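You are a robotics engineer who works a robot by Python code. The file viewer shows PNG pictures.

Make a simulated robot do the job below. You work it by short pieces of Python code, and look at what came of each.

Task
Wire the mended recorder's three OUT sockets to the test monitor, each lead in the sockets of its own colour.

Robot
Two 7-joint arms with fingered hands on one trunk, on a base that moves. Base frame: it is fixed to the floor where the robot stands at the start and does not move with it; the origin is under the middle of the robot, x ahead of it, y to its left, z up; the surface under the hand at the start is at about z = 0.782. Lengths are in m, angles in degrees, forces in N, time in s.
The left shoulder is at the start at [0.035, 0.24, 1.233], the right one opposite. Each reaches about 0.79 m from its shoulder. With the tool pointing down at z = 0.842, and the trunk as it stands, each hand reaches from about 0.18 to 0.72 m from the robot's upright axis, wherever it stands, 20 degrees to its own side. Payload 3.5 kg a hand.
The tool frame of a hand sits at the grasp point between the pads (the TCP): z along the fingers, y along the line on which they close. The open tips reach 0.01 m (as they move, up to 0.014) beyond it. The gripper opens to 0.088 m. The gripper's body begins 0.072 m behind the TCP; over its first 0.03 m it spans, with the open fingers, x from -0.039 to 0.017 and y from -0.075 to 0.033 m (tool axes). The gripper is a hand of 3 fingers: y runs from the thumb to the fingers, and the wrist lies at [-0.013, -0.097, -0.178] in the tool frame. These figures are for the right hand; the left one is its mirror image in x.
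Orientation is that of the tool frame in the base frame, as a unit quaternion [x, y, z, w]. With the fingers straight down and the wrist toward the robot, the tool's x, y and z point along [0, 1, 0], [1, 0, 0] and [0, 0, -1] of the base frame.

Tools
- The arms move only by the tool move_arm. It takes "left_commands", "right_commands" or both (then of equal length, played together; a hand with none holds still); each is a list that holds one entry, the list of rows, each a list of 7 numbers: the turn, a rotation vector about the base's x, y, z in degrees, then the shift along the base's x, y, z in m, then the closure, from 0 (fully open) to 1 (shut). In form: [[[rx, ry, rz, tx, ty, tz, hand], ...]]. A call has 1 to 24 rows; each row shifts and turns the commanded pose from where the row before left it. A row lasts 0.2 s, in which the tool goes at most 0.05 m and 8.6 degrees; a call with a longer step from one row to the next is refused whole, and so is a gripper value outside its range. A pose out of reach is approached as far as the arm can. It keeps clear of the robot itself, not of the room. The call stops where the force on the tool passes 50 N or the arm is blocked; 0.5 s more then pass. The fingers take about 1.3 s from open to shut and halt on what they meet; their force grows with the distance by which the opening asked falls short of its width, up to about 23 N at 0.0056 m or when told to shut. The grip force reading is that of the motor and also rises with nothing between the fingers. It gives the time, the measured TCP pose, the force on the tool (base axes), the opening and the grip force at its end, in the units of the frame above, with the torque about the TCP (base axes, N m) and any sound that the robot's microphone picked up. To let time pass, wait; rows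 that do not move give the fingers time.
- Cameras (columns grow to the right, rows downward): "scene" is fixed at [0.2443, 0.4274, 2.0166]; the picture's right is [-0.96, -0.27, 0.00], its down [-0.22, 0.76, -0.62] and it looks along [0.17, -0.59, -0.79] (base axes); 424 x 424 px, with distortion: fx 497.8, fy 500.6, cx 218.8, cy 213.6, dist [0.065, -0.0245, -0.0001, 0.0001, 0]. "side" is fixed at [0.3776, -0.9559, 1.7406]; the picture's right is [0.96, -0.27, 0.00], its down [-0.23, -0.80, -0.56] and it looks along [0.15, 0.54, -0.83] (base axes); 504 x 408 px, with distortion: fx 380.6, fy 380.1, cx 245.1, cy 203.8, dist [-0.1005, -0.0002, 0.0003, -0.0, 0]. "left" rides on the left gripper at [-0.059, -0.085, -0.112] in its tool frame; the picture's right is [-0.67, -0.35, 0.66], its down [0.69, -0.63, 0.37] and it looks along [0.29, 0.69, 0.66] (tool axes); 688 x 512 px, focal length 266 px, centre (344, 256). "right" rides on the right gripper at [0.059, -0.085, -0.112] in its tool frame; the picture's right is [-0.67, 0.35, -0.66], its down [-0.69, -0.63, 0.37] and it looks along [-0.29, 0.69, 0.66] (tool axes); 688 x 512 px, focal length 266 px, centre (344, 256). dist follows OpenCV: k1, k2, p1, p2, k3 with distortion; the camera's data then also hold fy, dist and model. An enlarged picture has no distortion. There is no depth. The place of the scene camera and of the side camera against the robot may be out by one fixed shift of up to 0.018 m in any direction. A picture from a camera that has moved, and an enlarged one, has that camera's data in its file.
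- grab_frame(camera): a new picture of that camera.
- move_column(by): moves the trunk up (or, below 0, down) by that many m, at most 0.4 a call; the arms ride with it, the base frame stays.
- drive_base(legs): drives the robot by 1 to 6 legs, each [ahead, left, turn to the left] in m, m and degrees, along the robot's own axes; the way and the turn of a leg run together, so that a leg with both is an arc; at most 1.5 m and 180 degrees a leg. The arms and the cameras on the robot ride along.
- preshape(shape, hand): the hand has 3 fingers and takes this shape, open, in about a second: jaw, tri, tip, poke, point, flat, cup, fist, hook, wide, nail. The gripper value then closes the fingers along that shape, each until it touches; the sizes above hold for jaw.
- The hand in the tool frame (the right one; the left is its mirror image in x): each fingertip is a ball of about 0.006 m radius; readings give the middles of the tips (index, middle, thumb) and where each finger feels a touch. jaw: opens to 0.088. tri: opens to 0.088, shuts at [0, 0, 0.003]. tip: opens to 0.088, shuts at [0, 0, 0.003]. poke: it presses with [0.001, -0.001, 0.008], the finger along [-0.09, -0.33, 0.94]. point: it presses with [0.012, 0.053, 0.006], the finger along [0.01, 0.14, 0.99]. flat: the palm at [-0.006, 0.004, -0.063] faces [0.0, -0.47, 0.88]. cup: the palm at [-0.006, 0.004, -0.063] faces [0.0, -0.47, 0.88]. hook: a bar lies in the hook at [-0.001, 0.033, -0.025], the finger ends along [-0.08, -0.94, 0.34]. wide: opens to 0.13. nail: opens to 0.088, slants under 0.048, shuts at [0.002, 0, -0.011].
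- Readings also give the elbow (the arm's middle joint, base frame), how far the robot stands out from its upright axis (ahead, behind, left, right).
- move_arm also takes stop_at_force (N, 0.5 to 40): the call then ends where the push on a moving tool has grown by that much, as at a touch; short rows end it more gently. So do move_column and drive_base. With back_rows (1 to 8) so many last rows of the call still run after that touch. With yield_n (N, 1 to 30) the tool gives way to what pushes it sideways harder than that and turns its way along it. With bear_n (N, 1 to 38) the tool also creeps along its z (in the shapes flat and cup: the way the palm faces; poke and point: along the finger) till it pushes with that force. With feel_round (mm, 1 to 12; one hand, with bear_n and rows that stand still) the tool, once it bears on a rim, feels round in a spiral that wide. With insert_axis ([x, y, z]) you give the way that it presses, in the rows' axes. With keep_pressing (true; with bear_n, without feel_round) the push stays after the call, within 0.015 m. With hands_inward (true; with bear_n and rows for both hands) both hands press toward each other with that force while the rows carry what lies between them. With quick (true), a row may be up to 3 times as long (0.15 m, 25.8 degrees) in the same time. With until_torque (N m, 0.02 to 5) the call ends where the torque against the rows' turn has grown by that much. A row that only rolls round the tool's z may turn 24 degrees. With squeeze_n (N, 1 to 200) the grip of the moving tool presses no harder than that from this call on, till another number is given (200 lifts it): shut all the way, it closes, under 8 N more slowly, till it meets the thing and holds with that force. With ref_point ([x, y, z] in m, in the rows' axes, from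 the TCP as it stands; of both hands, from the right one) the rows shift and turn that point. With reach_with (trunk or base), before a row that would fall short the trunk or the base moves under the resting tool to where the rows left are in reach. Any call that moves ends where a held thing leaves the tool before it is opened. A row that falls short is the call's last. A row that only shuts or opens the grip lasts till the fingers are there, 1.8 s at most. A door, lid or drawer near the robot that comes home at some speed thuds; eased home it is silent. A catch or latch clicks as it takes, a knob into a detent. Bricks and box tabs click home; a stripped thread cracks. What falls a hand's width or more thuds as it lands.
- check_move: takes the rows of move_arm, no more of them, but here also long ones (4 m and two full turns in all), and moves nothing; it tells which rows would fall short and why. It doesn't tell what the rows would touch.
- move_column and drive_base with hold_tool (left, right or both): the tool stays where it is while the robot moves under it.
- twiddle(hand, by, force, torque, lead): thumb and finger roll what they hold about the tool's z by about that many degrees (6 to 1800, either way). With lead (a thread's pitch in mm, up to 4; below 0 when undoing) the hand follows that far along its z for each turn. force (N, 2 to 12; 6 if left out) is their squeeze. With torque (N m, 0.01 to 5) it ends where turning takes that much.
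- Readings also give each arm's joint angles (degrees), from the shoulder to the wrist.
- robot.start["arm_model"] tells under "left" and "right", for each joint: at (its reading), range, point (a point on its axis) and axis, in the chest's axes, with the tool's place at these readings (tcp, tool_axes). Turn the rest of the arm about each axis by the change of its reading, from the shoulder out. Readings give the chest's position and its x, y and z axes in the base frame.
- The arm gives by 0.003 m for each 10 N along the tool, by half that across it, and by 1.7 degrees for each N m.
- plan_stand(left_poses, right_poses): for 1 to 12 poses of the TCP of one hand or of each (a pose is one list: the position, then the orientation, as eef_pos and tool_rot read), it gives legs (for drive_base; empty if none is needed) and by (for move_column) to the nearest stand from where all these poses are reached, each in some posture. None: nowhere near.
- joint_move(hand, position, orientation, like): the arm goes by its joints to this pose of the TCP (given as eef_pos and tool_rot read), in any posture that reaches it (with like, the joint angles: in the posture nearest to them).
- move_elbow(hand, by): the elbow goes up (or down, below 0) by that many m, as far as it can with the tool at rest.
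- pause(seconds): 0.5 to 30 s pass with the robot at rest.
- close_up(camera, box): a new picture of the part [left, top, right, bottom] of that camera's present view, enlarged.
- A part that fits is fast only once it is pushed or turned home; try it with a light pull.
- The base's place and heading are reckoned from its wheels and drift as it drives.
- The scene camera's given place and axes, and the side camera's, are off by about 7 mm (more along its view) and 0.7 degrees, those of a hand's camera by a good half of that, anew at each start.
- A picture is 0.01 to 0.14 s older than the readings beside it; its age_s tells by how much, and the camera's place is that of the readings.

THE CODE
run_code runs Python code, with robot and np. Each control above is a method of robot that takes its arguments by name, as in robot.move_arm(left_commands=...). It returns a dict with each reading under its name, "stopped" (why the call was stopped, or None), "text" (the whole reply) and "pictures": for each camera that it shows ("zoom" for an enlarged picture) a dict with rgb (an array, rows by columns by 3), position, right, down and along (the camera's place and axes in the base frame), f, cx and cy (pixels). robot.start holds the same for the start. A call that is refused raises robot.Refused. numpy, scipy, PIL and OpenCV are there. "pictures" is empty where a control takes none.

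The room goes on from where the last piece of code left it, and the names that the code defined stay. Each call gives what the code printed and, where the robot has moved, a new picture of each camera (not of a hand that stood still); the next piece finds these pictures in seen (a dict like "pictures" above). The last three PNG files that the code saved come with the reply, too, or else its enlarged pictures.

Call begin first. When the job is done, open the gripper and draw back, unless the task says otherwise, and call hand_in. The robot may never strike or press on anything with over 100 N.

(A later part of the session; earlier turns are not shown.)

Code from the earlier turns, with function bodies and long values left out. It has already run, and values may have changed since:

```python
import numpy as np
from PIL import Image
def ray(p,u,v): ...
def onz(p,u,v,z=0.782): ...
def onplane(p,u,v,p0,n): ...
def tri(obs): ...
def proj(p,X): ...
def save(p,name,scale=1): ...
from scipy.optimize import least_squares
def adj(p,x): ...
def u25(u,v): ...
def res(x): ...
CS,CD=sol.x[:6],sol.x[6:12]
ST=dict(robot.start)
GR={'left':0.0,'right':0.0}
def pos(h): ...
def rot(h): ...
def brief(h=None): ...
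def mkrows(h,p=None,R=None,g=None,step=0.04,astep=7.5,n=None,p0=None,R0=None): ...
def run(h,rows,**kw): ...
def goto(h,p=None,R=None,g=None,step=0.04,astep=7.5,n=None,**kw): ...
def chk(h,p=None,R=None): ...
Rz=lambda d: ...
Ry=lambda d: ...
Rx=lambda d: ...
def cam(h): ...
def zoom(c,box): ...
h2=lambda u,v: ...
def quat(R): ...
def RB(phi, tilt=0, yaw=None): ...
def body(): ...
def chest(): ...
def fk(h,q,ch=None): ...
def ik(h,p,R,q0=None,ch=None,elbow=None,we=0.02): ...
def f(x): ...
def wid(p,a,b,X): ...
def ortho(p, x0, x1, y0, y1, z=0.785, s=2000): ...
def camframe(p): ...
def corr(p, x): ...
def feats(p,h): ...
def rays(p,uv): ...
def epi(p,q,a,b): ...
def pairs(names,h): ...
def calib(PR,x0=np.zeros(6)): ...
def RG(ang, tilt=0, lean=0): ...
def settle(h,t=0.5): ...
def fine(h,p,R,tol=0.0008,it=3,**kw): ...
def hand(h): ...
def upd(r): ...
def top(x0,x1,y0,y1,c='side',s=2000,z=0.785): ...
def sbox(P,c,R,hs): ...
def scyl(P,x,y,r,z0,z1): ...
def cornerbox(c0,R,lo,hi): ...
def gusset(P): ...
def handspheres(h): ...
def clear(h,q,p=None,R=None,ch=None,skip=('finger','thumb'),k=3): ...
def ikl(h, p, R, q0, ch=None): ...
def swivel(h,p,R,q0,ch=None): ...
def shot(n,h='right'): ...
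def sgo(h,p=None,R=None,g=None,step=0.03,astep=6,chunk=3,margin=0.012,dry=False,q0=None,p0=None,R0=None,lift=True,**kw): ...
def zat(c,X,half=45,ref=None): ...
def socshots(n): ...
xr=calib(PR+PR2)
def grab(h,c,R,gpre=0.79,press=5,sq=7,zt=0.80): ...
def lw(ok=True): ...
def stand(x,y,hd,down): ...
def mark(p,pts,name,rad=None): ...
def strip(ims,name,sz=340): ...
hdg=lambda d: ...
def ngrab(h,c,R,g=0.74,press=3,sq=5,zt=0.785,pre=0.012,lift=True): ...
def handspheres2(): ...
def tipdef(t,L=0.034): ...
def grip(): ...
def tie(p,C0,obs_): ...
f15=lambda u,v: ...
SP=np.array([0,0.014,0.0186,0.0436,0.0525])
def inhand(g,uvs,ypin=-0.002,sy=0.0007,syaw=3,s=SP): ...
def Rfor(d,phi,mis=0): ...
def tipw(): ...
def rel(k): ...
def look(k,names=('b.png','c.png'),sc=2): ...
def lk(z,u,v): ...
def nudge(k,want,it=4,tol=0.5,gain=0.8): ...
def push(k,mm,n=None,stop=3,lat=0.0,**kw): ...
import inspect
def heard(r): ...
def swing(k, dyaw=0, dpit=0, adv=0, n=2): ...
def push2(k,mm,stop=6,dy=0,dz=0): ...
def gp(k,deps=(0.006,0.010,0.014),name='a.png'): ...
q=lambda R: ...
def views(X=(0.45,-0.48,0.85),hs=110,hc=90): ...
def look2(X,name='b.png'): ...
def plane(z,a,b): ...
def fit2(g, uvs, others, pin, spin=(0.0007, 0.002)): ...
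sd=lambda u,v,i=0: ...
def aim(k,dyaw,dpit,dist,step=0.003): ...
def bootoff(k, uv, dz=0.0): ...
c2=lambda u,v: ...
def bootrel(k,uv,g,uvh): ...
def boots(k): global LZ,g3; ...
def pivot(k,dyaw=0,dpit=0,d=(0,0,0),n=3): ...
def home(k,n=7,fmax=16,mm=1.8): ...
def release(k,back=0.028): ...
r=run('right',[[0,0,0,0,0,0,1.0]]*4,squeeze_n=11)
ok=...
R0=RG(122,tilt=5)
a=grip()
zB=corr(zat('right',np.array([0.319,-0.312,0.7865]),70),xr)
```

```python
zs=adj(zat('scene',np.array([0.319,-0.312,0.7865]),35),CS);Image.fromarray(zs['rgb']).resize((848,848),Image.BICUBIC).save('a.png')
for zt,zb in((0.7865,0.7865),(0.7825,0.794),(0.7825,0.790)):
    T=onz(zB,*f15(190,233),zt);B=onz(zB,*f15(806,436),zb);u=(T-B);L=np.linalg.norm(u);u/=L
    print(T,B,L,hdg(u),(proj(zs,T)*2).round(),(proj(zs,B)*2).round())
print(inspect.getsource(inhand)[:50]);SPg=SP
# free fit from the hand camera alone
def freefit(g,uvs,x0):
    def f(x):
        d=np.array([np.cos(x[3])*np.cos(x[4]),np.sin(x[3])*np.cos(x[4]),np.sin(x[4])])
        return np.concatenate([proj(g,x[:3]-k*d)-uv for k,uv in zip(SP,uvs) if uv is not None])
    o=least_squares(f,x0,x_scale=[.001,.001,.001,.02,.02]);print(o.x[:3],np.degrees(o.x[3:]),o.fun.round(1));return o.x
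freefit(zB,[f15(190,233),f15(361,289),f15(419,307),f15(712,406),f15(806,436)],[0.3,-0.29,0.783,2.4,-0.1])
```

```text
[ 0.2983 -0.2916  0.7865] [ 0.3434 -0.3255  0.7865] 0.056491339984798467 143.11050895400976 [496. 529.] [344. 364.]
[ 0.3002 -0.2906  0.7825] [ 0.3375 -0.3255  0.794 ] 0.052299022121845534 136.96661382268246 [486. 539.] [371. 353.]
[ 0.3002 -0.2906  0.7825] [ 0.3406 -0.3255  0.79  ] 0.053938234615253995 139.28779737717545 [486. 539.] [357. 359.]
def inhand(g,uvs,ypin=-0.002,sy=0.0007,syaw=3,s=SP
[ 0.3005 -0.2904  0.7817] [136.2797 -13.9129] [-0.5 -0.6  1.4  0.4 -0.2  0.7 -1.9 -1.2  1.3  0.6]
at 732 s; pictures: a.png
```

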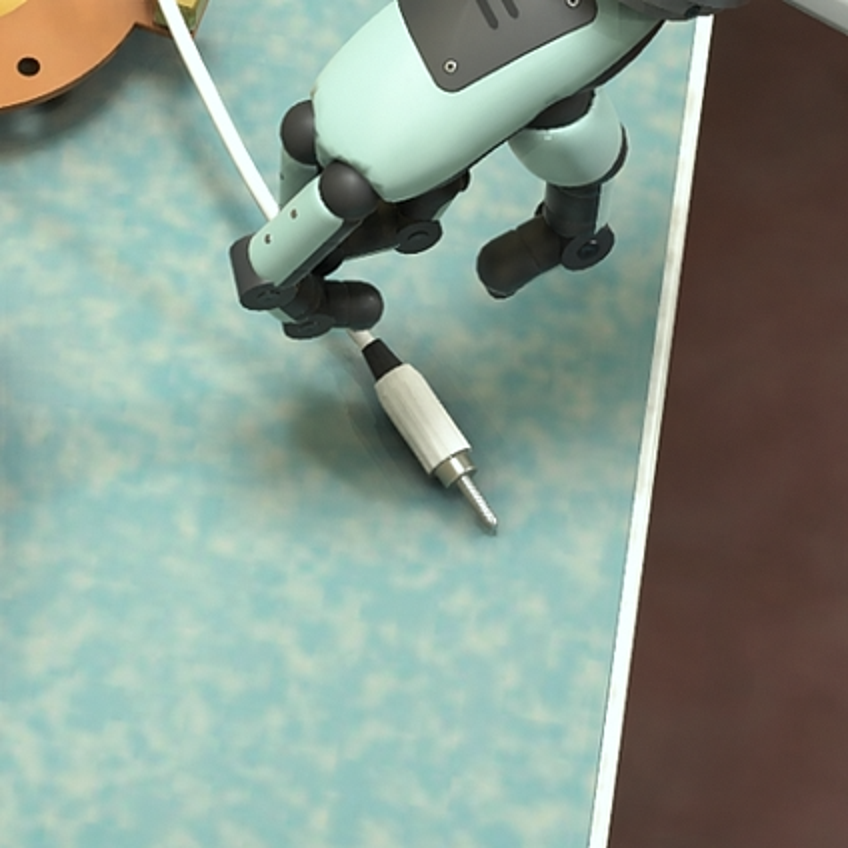

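```python
T=np.array([0.3002,-0.2908,0.782]);u=np.array([np.cos(np.radians(136.5)),np.sin(np.radians(136.5)),0])
c=T-0.034*u
ngrab('right',c,RG(136.5,tilt=0),pre=0.018)
run('right',[[0,0,0,0,0,0,1.0]]*4,squeeze_n=12);hand('right')
strip([grip()],'b.png',500)
```

```text
right at [ 0.3288 -0.3146  0.8037] q [  9.  67. -56. 117.  34. -33.  35.] el [0.1257, -0.5961, 1.1287] worst (0.083, 'palm', 'table') now (0.084, 'palm', 'table')
fine err [ 0.9018 -0.9554 -0.5   ]
stopped: stopped in row 7 (right hand): the force on the tool changed by as much as was asked; the commanded pose now lies on the row's line, as far along as the tool got
right p [ 0.3261 -0.3127  0.7776] w 0.0231 gf 0.0 F [0.92, -0.6, 2.63] [1.4, -0.2, 2.4] 
   tips [[0.0024, 0.0181, -0.0111], [-0.0078, -0.0038, -0.0395], [0.0009, -0.0175, -0.0124]] 
   touch [[0.0041, 0.0143, -0.0039], None, None]
right p [ 0.3266 -0.3135  0.7767] w 0.0074 gf 5.2 F [0.68, 0.72, 2.32] [0.7, 1.3, 3.0] 
   tips [[0.0032, 0.0084, -0.0108], [-0.0069, -0.0034, -0.0472], [0.0015, -0.0114, -0.0118]] 
   touch [[0.0045, 0.0075, -0.0102], None, [0.002, -0.0067, -0.0122]]
right p [ 0.3264 -0.3145  0.7858] w 0.0047 gf 8.1 F [-0.09, -0.29, 0.22] [1.4, -0.5, -0.9] 
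   tips [[0.0027, 0.0074, -0.01], [-0.0071, -0.0019, -0.0487], [0.0021, -0.0098, -0.0129]] 
   touch [[0.0031, 0.0043, -0.012], None, [0.0022, -0.0057, -0.0131]]
right p [ 0.3264 -0.3145  0.7858] w 0.0047 gf 11.8 F [0.23, -0.06, 0.02] [-0.2, -0.7, -0.6] 
   tips [[0.0061, 0.0056, -0.0111], [-0.0071, -0.0019, -0.0487], [0.0012, -0.0091, -0.0123]] 
   touch [[0.0047, 0.0043, -0.0122], None, [0.003, -0.0053, -0.0128]]
at 745 s; pictures: scene, right, side, a.png, b.png
```

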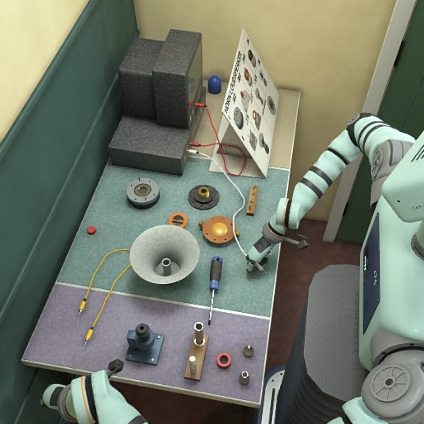

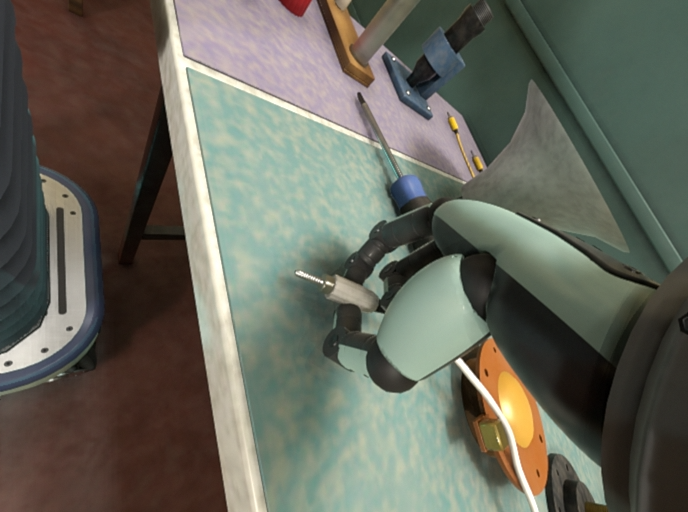

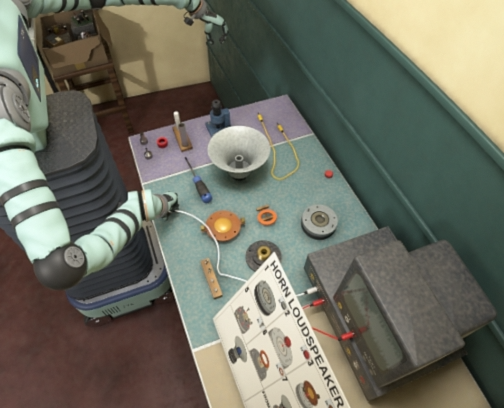

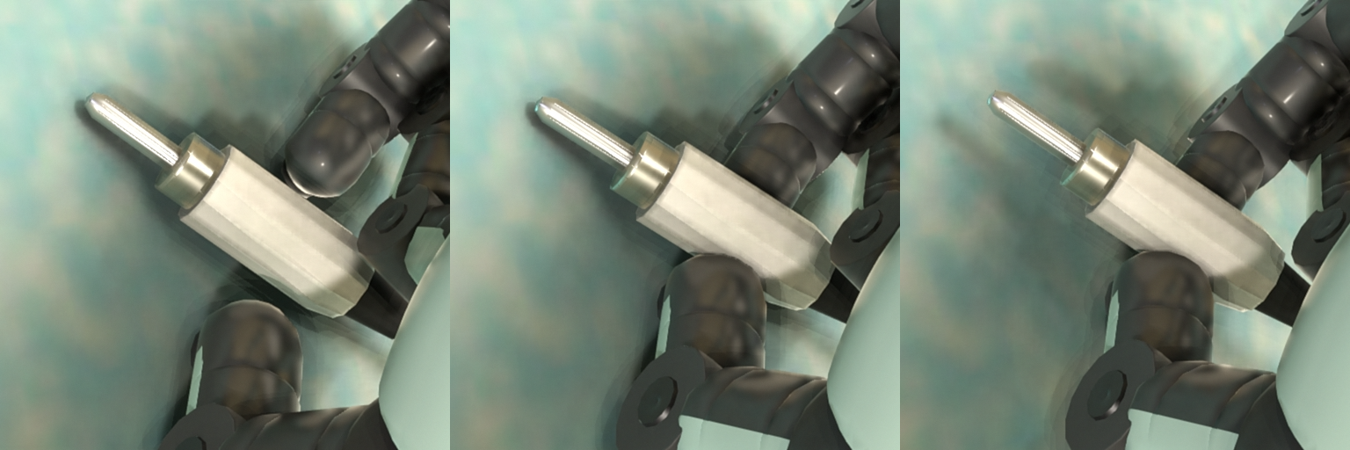

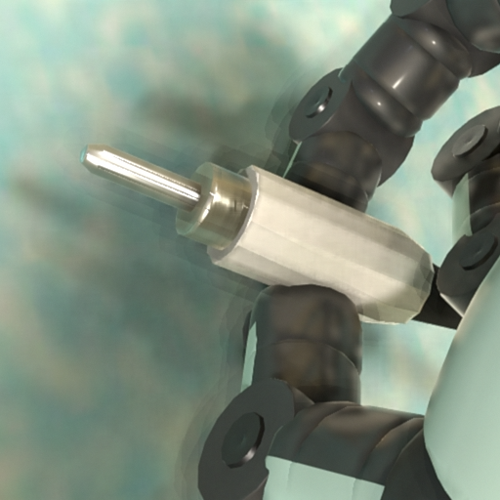

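```python
run('right',[[0,0,0,0,0,0,1.0]]*4,squeeze_n=9.5);hand('right');ims=[grip()]
R0=rot('right')
ok=sgo('right',[0.335,-0.325,0.87],R0,step=0.015);hand('right');ims.append(grip())
if ok and lw(): ok=sgo('right',[0.43,-0.37,1.0],RG(90,tilt=3),step=0.02,astep=5)
hand('right');ims.append(grip());strip(ims,'a.png',450);views()
```

```text
right p [ 0.3264 -0.3144  0.7857] w 0.0045 gf 9.9 F [0.05, 0.05, -0.04] [-0.5, 0.2, 0.0] 
   tips [[0.0038, 0.0056, -0.0115], [-0.0071, -0.0019, -0.0487], [0.0043, -0.0096, -0.0123]] 
   touch [[0.0036, 0.0037, -0.0114], None, [0.0038, -0.0059, -0.0132]]
right at [ 0.3331 -0.3245  0.8718] q [ 12.  78. -53. 128.  42. -37.  37.] el [0.1348, -0.6178, 1.1859] worst (0.08, 'palm', 'table') now (0.131, 'palm', 'horn')
right p [ 0.3331 -0.3245  0.8718] w 0.0045 gf 9.3 F None [-0.5, -0.2, -0.1] 
   tips [[0.0038, 0.0056, -0.0115], [-0.0071, -0.0019, -0.0487], [0.0043, -0.0096, -0.0123]] 
   touch [[0.004, 0.0026, -0.0125], None, [0.0045, -0.0055, -0.0126]]
right at [ 0.4309 -0.3681  0.9973] q [ 20.  82. -34. 133.  61. -75.  91.] el [0.1602, -0.6173, 1.2198] worst (0.13, 'palm', 'horn') now (0.187, 'palm', 'horn')
right p [ 0.4309 -0.3681  0.9973] w 0.0041 gf 9.7 F None [-0.2, -0.2, 0.2] 
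   tips [[0.0038, 0.0056, -0.0115], [-0.0071, -0.0019, -0.0487], [0.0043, -0.0096, -0.0123]] 
   touch [[0.0046, 0.0027, -0.0113], None, [0.0039, -0.006, -0.0126]]
at 751 s; pictures: scene, right, side, a.png, b.png
```

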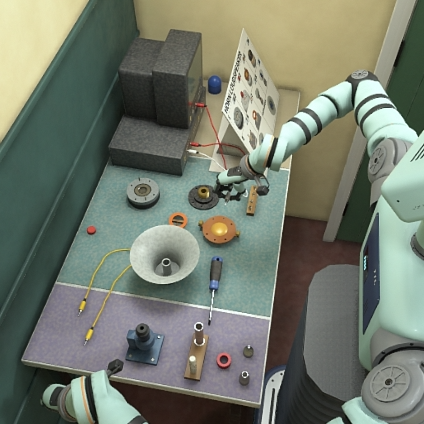

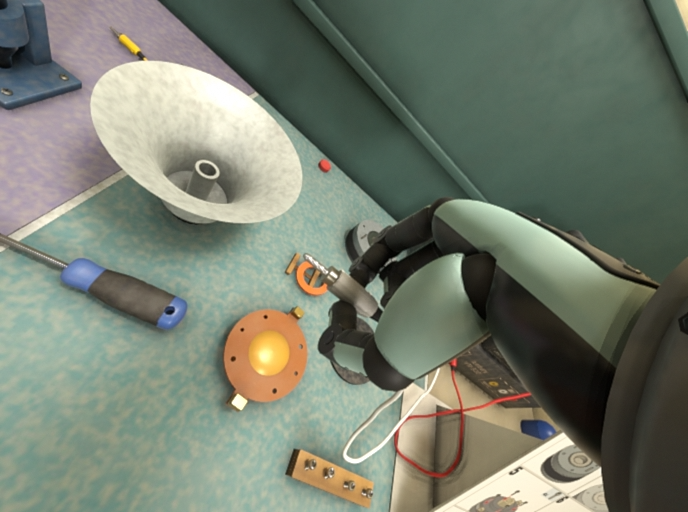

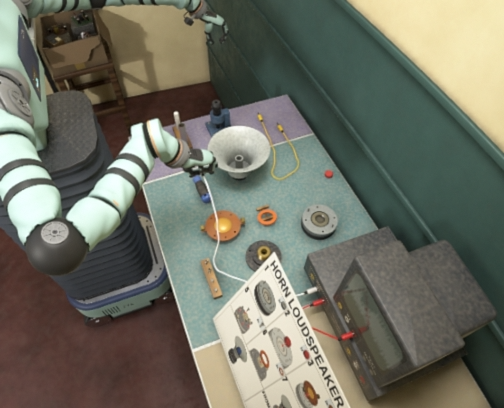

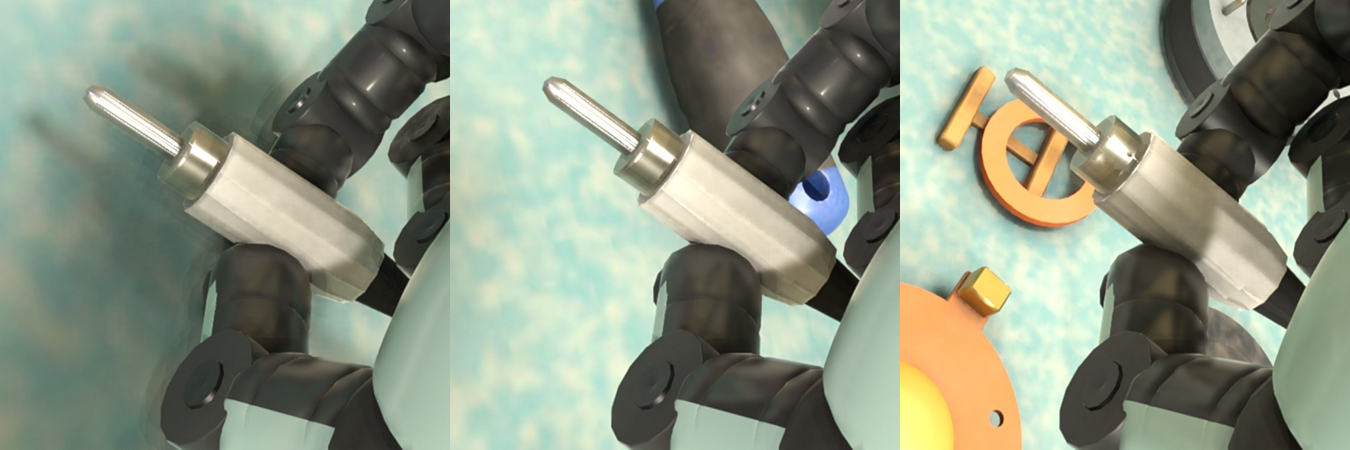

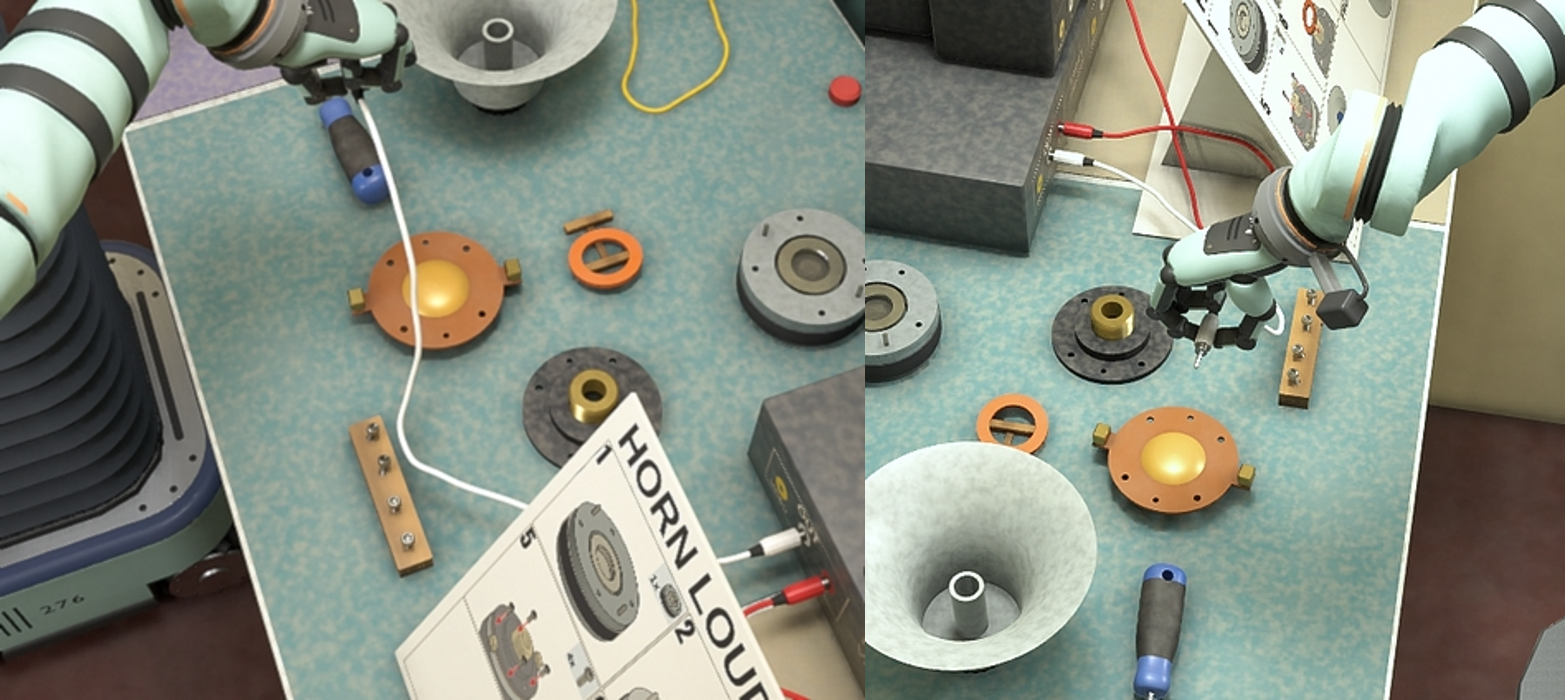

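```python
ok=sgo('right',[0.54,-0.44,1.04],RG(45,tilt=5),step=0.02,astep=5)
upd(robot.move_elbow(hand='right',by=1.07-ST['right_elbow'][2]));print(ST['right_elbow'],ST['right_joint angles'])
if ok and lw(): ok=sgo('right',[0.61,-0.56,1.01],RB(30,7),step=0.02,astep=5)
hand('right')
upd(robot.move_column(by=-0.09,hold_tool='both'));body();print(pos('right'),ST['right_elbow'],ST['right_joint angles'])
views()
```

```text
right at [ 0.5409 -0.4404  1.0388] q [  40.   71.  -37.  110.   76. -109.  127.] el [0.2328, -0.5814, 1.2012] worst (0.174, 'palm', 'board') now (0.174, 'palm', 'board')
[0.2245, -0.5058, 1.0754] [27.0, 42.1, -4.7, 108.4, 64.2, -133.1, 113.0]
right p [ 0.5412 -0.4423  1.0368] w 0.0002 gf 9.7 F None [0.2, 0.1, -0.5] 
   tips [[0.0042, 0.0019, -0.0116], [-0.0071, -0.0019, -0.0487], [0.0033, -0.0069, -0.0116]] 
   touch None
base [0.0104, -0.1014, 5.4] chest [-0.0012, -0.0996, 1.2644] tilt 2.3 travel [-0.34, 0.115] out [0.664, 0.245, 0.485, 0.503]
[ 0.5415 -0.4421  1.037 ] [0.2245, -0.5058, 1.0754] [27.1, 42.1, -4.8, 108.5, 64.2, -133.2, 113.2]
at 757 s; pictures: scene, right, side, b.png
```

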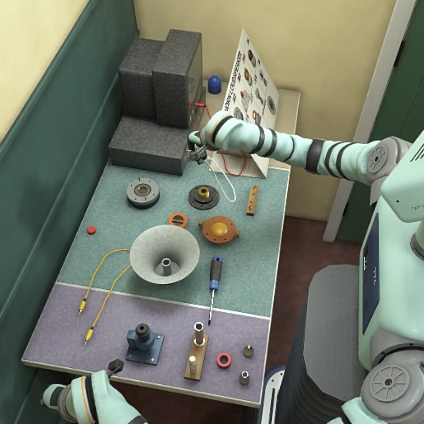

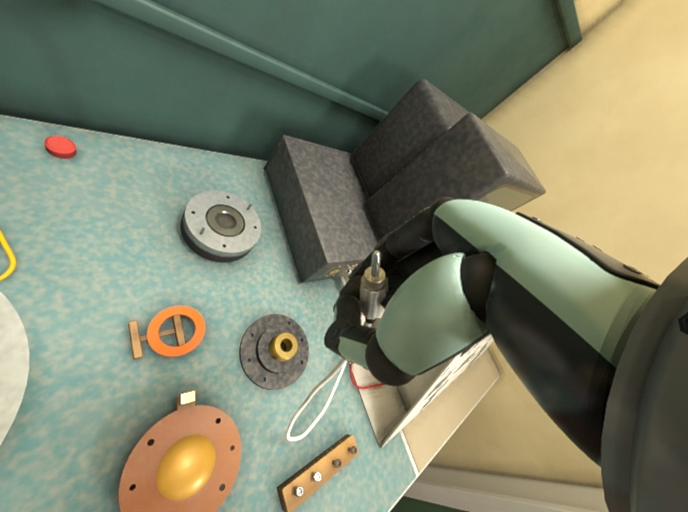

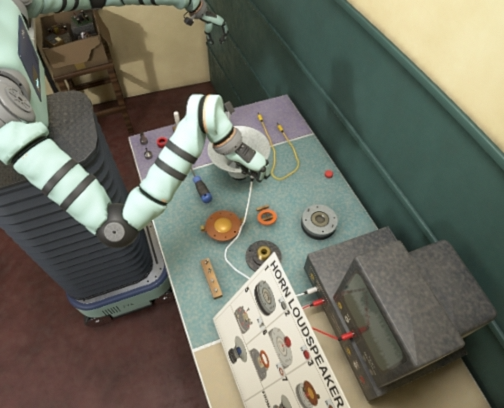

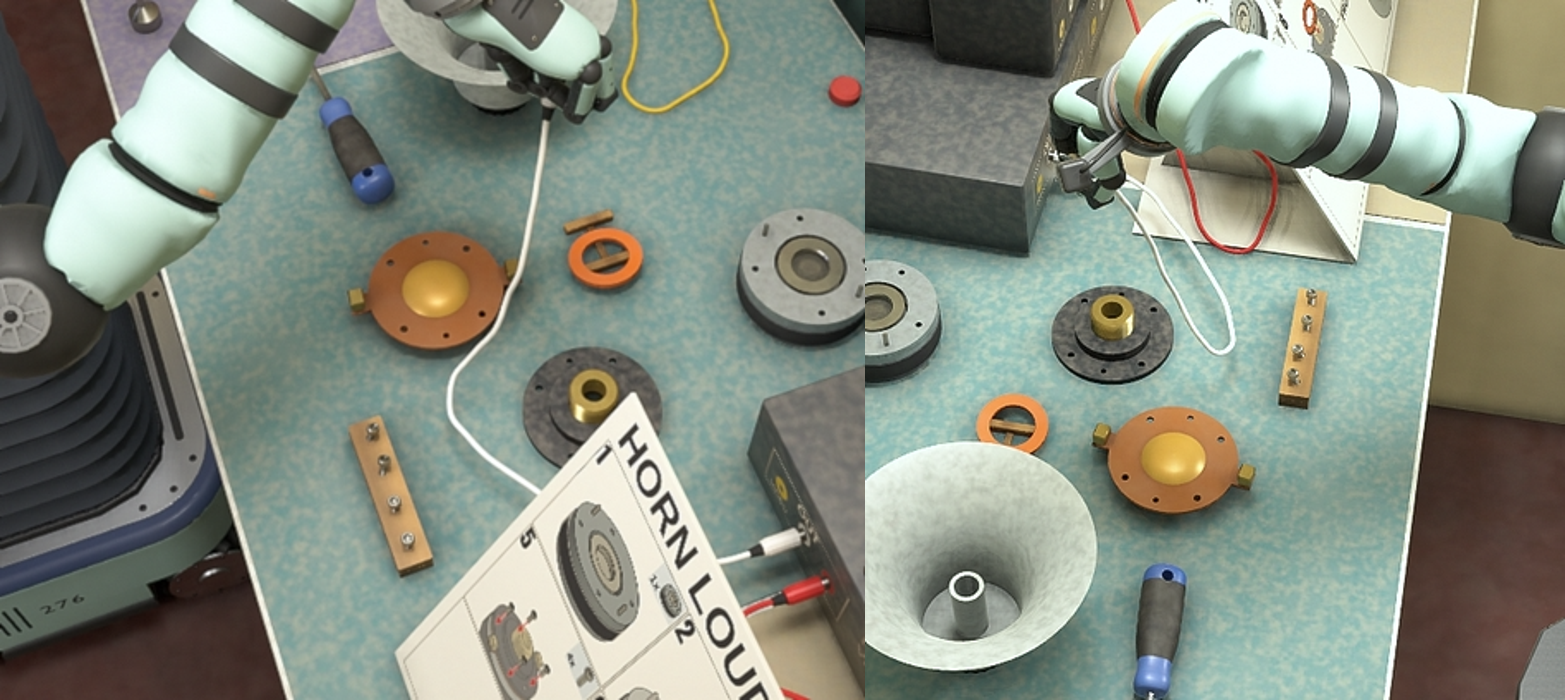

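```python
z=zoom('right',[300,215,440,365]);Image.fromarray(z['rgb']).save('a.png')
views(pos('right'),42,35)
```

```text
at 757 s; pictures: a.png, b.png
```

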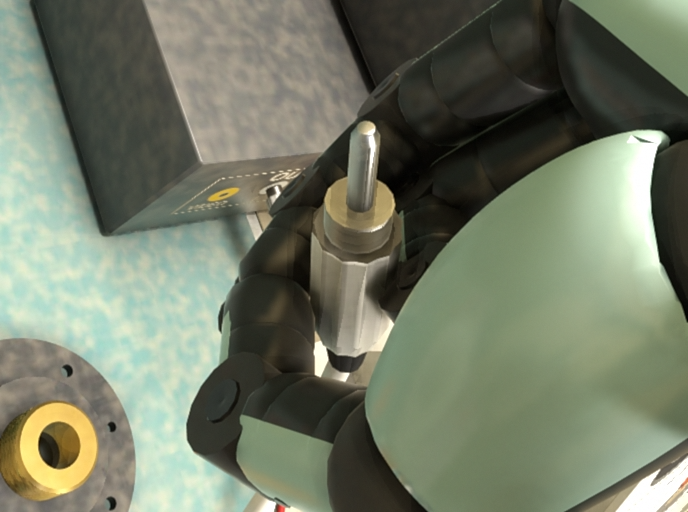

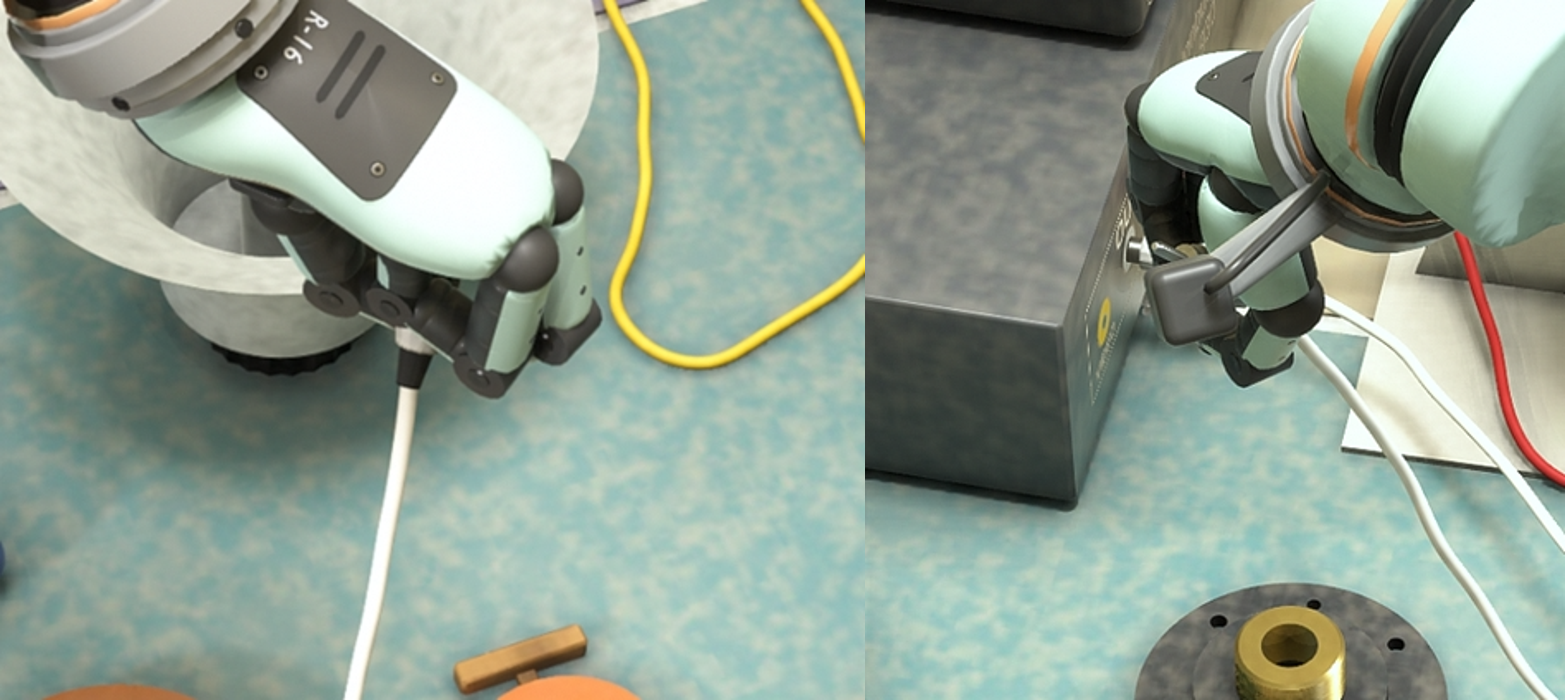

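```python
ims=[]
gz=lambda:zoom('right',[280,215,430,365])['rgb']
ok=sgo('right',[0.49,-0.42,0.97],RG(62,tilt=-4),step=0.010,astep=2.5);ims.append(gz())
if ok: ok=sgo('right',[0.42,-0.37,0.91],RG(85,tilt=-10),step=0.010,astep=2.5);ims.append(gz())
if ok: ok=sgo('right',[0.35,-0.335,0.85],RG(110,tilt=-12),step=0.010,astep=2.5);ims.append(gz())
hand('right');strip(ims,'a.png',450);views()
```

```text
right at [ 0.489  -0.4181  0.9698] q [  16.   45.  -13.  117.   57. -120.   98.] el [0.1738, -0.527, 1.0642] worst (0.164, 'cam', 'horn') now (0.164, 'cam', 'horn')
right at [ 0.4186 -0.3704  0.9112] q [   6.   49.  -25.  127.   43. -103.   82.] el [0.1214, -0.5471, 1.0615] worst (0.115, 'palm', 'horn') now (0.117, 'palm', 'horn')
right at [ 0.3516 -0.3349  0.8504] q [ -2.  56. -39. 129.  23. -74.  64.] el [0.0851, -0.5706, 1.081] worst (0.109, 'palm', 'horn') now (0.115, 'palm', 'horn')
right p [ 0.3516 -0.3349  0.8504] w 0.0002 gf 9.7 F None [-1.0, -0.2, 0.1] 
   tips [[0.0046, 0.0018, -0.011], [-0.0071, -0.0019, -0.0487], [0.0019, -0.0062, -0.0119]] 
   touch None
at 768 s; pictures: scene, right, side, a.png, b.png
```

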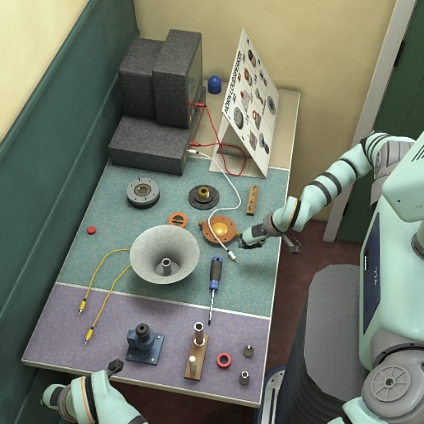

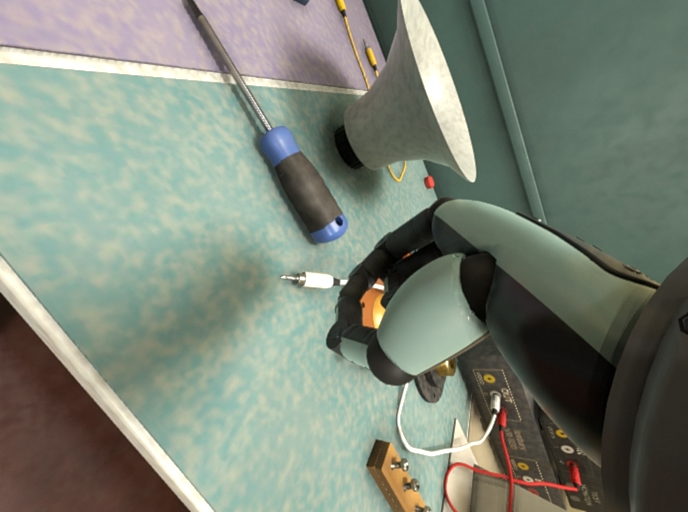

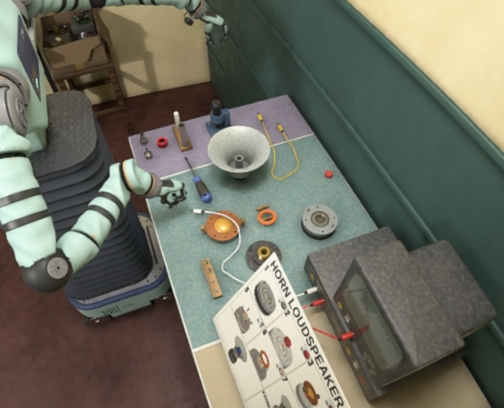

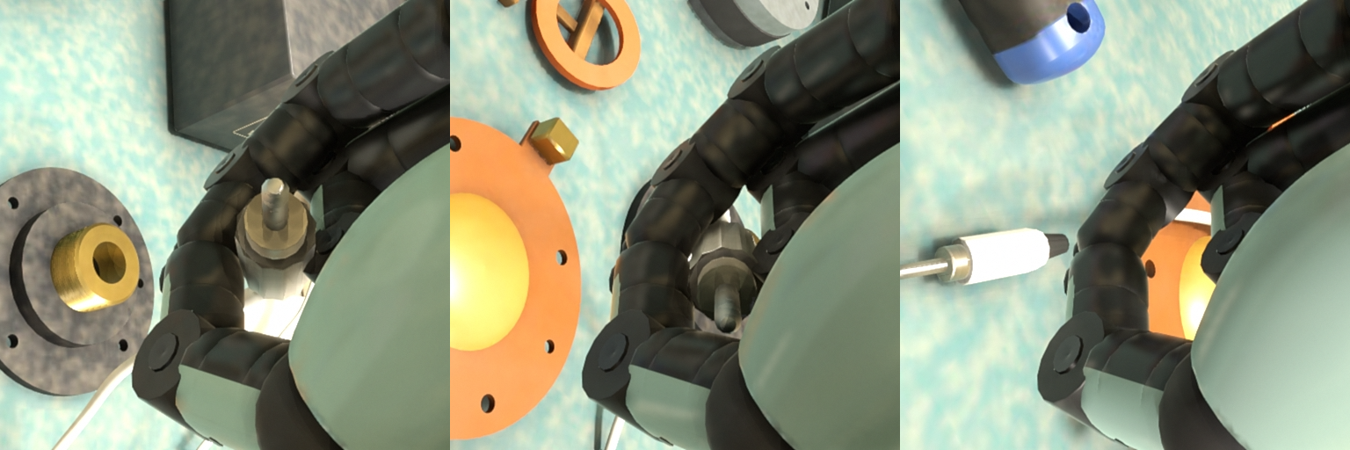

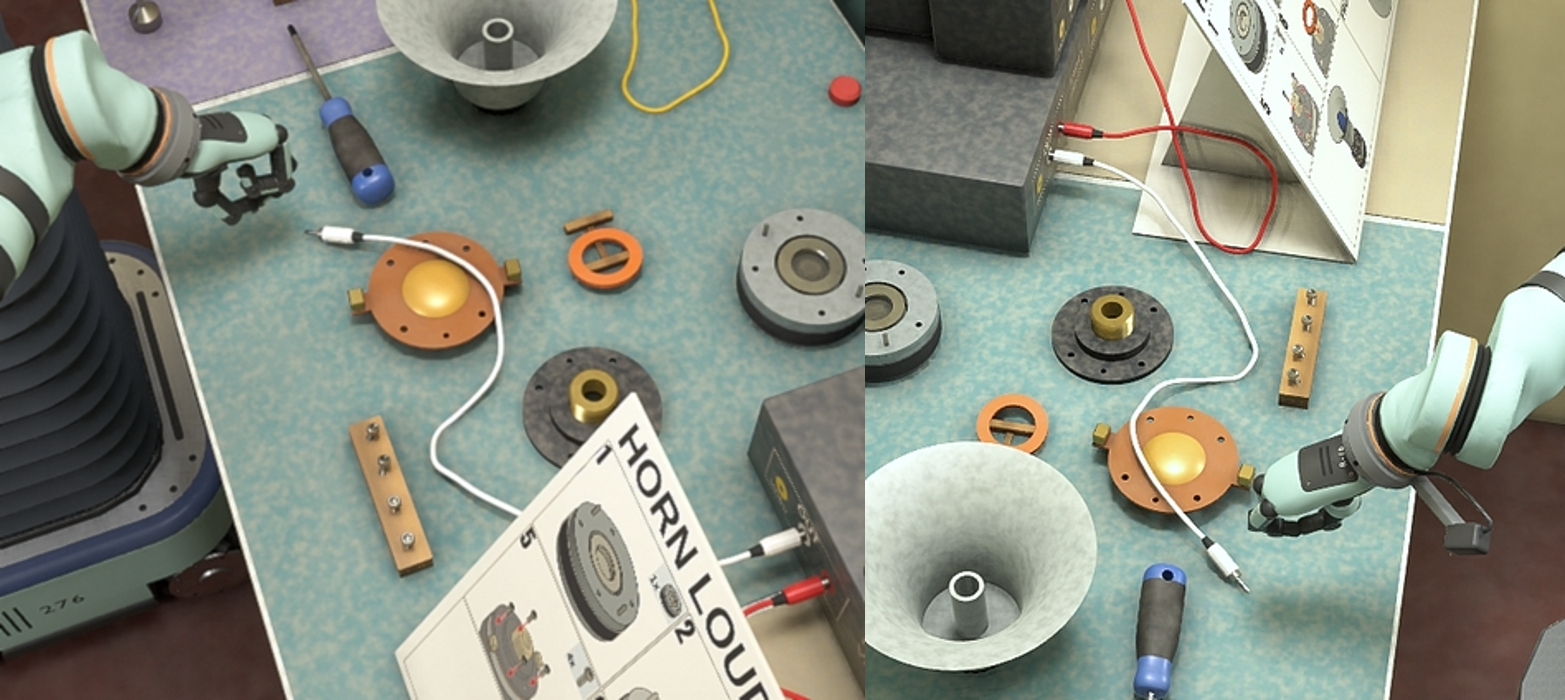

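```python
run('right',[[0,0,0,0,0,0,0.74]]*3,squeeze_n=5)
top(0.28,0.60,-0.62,-0.26,'scene',s=2500).save('b.png')
settle('right')
zB=corr(zat('right',np.array([0.39,-0.345,0.7865]),60),xr);Image.fromarray(zB['rgb']).resize((1032,768),Image.BICUBIC).save('a.png')
```

```text
at 770 s; pictures: scene, right, side, b.png, a.png
```

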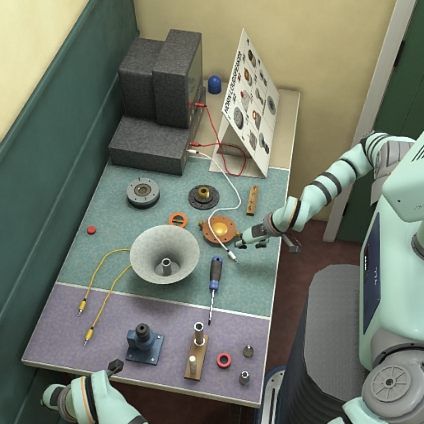

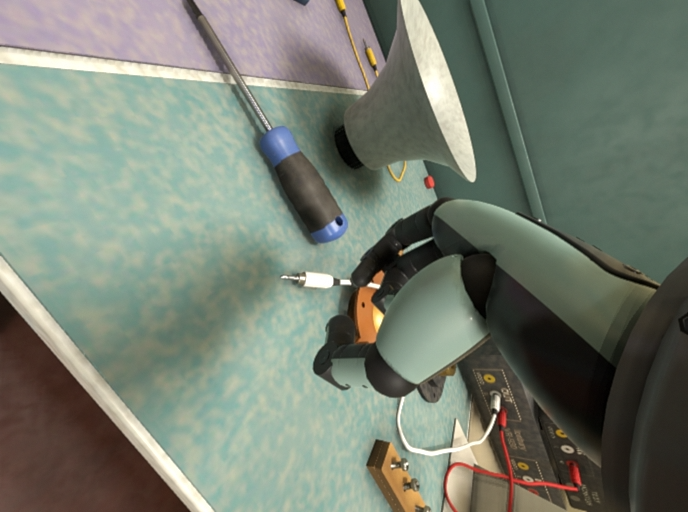

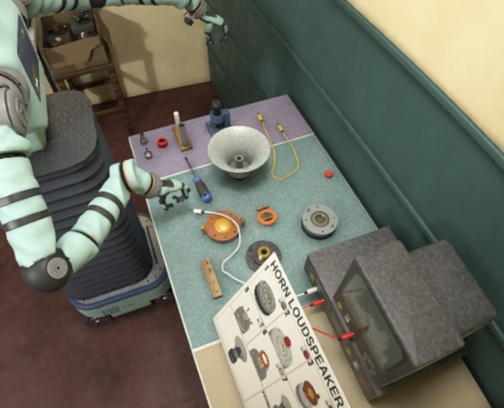

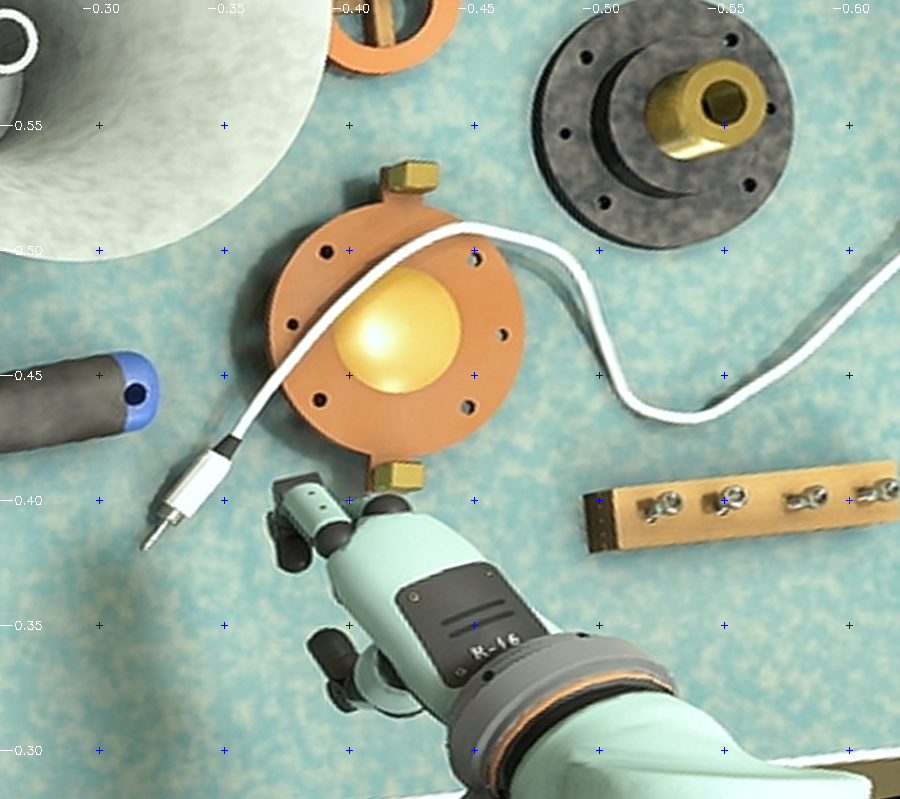

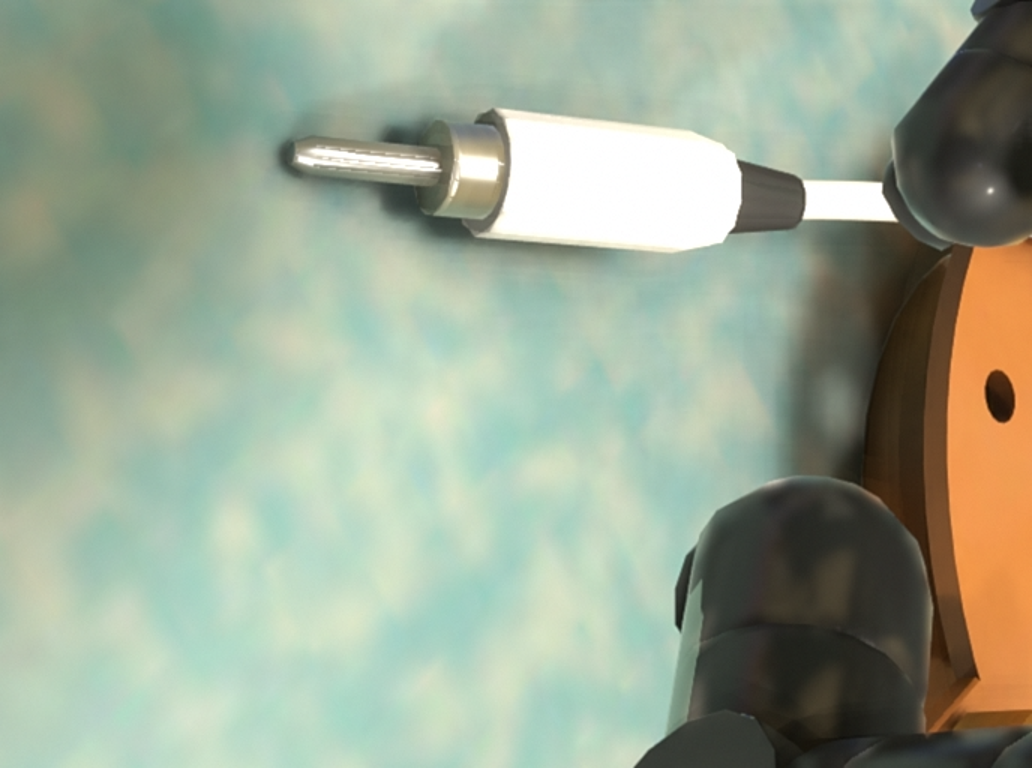

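```python
x=freefit(zB,[f15(291,156),f15(434,168),f15(490,174),f15(735,198),f15(800,204)],[0.38,-0.32,0.783,2.45,-0.2])
T=onz(zB,*f15(291,156),0.7822);print(T)
hd=np.degrees(x[3]);u=np.array([np.cos(x[3]),np.sin(x[3]),0])
c=T-0.0235*u
ok=sgo('right',[c[0]-0.004,c[1],0.835],RG(hd-5,tilt=0),step=0.015)
upd(robot.preshape(shape='tip',hand='right'));GR['right']=0
run('right',[[0,0,0,0,0,0,0.72]]*2);hand('right')
ok=sgo('right',[c[0],c[1],0.812],RG(hd-5,tilt=0),step=0.008,stop_at_force=3);settle('right');hand('right')
z=zoom('right',[240,180,440,380]);Image.fromarray(z['rgb']).save('a.png');views([0.41,-0.33,0.8],42,35)
```

```text
[ 0.3763 -0.3149  0.7878] [146.6578 -16.8794] [-1.6 -0.7  4.5  1.  -1.2  0.1 -5.2 -0.7  3.5  0.3]
[ 0.381  -0.316   0.7822]
right at [ 0.3969 -0.3304  0.8342] q [ 25.  71. -62. 110.  61. -28.  12.] el [0.1818, -0.5985, 1.1633] worst (0.069, 'palm', 'horn') now (0.069, 'palm', 'horn')
right p [ 0.3969 -0.3309  0.8346] w 0.0233 gf 0.0 F [-0.18, 0.01, -0.02] [-0.3, 0.2, 0.2] 
   tips [[0.0004, 0.0181, 0.0041], [-0.0075, -0.0029, -0.0404], [-0.0003, -0.0186, 0.0025]] 
   touch None
right at [ 0.4005 -0.3286  0.8136] q [ 26.  68. -64. 106.  62. -26.   9.] el [0.1852, -0.5884, 1.1534] worst (0.063, 'palm', 'horn') now (0.063, 'palm', 'horn')
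right p [ 0.4006 -0.3286  0.8137] w 0.0237 gf 0.2 F [0.03, -0.35, 0.01] [-0.6, 0.3, 0.0] 
   tips [[0.0004, 0.0181, 0.0041], [-0.0075, -0.0029, -0.0404], [-0.0003, -0.0186, 0.0025]] 
   touch None
at 777 s; pictures: scene, right, side, a.png, b.png
```

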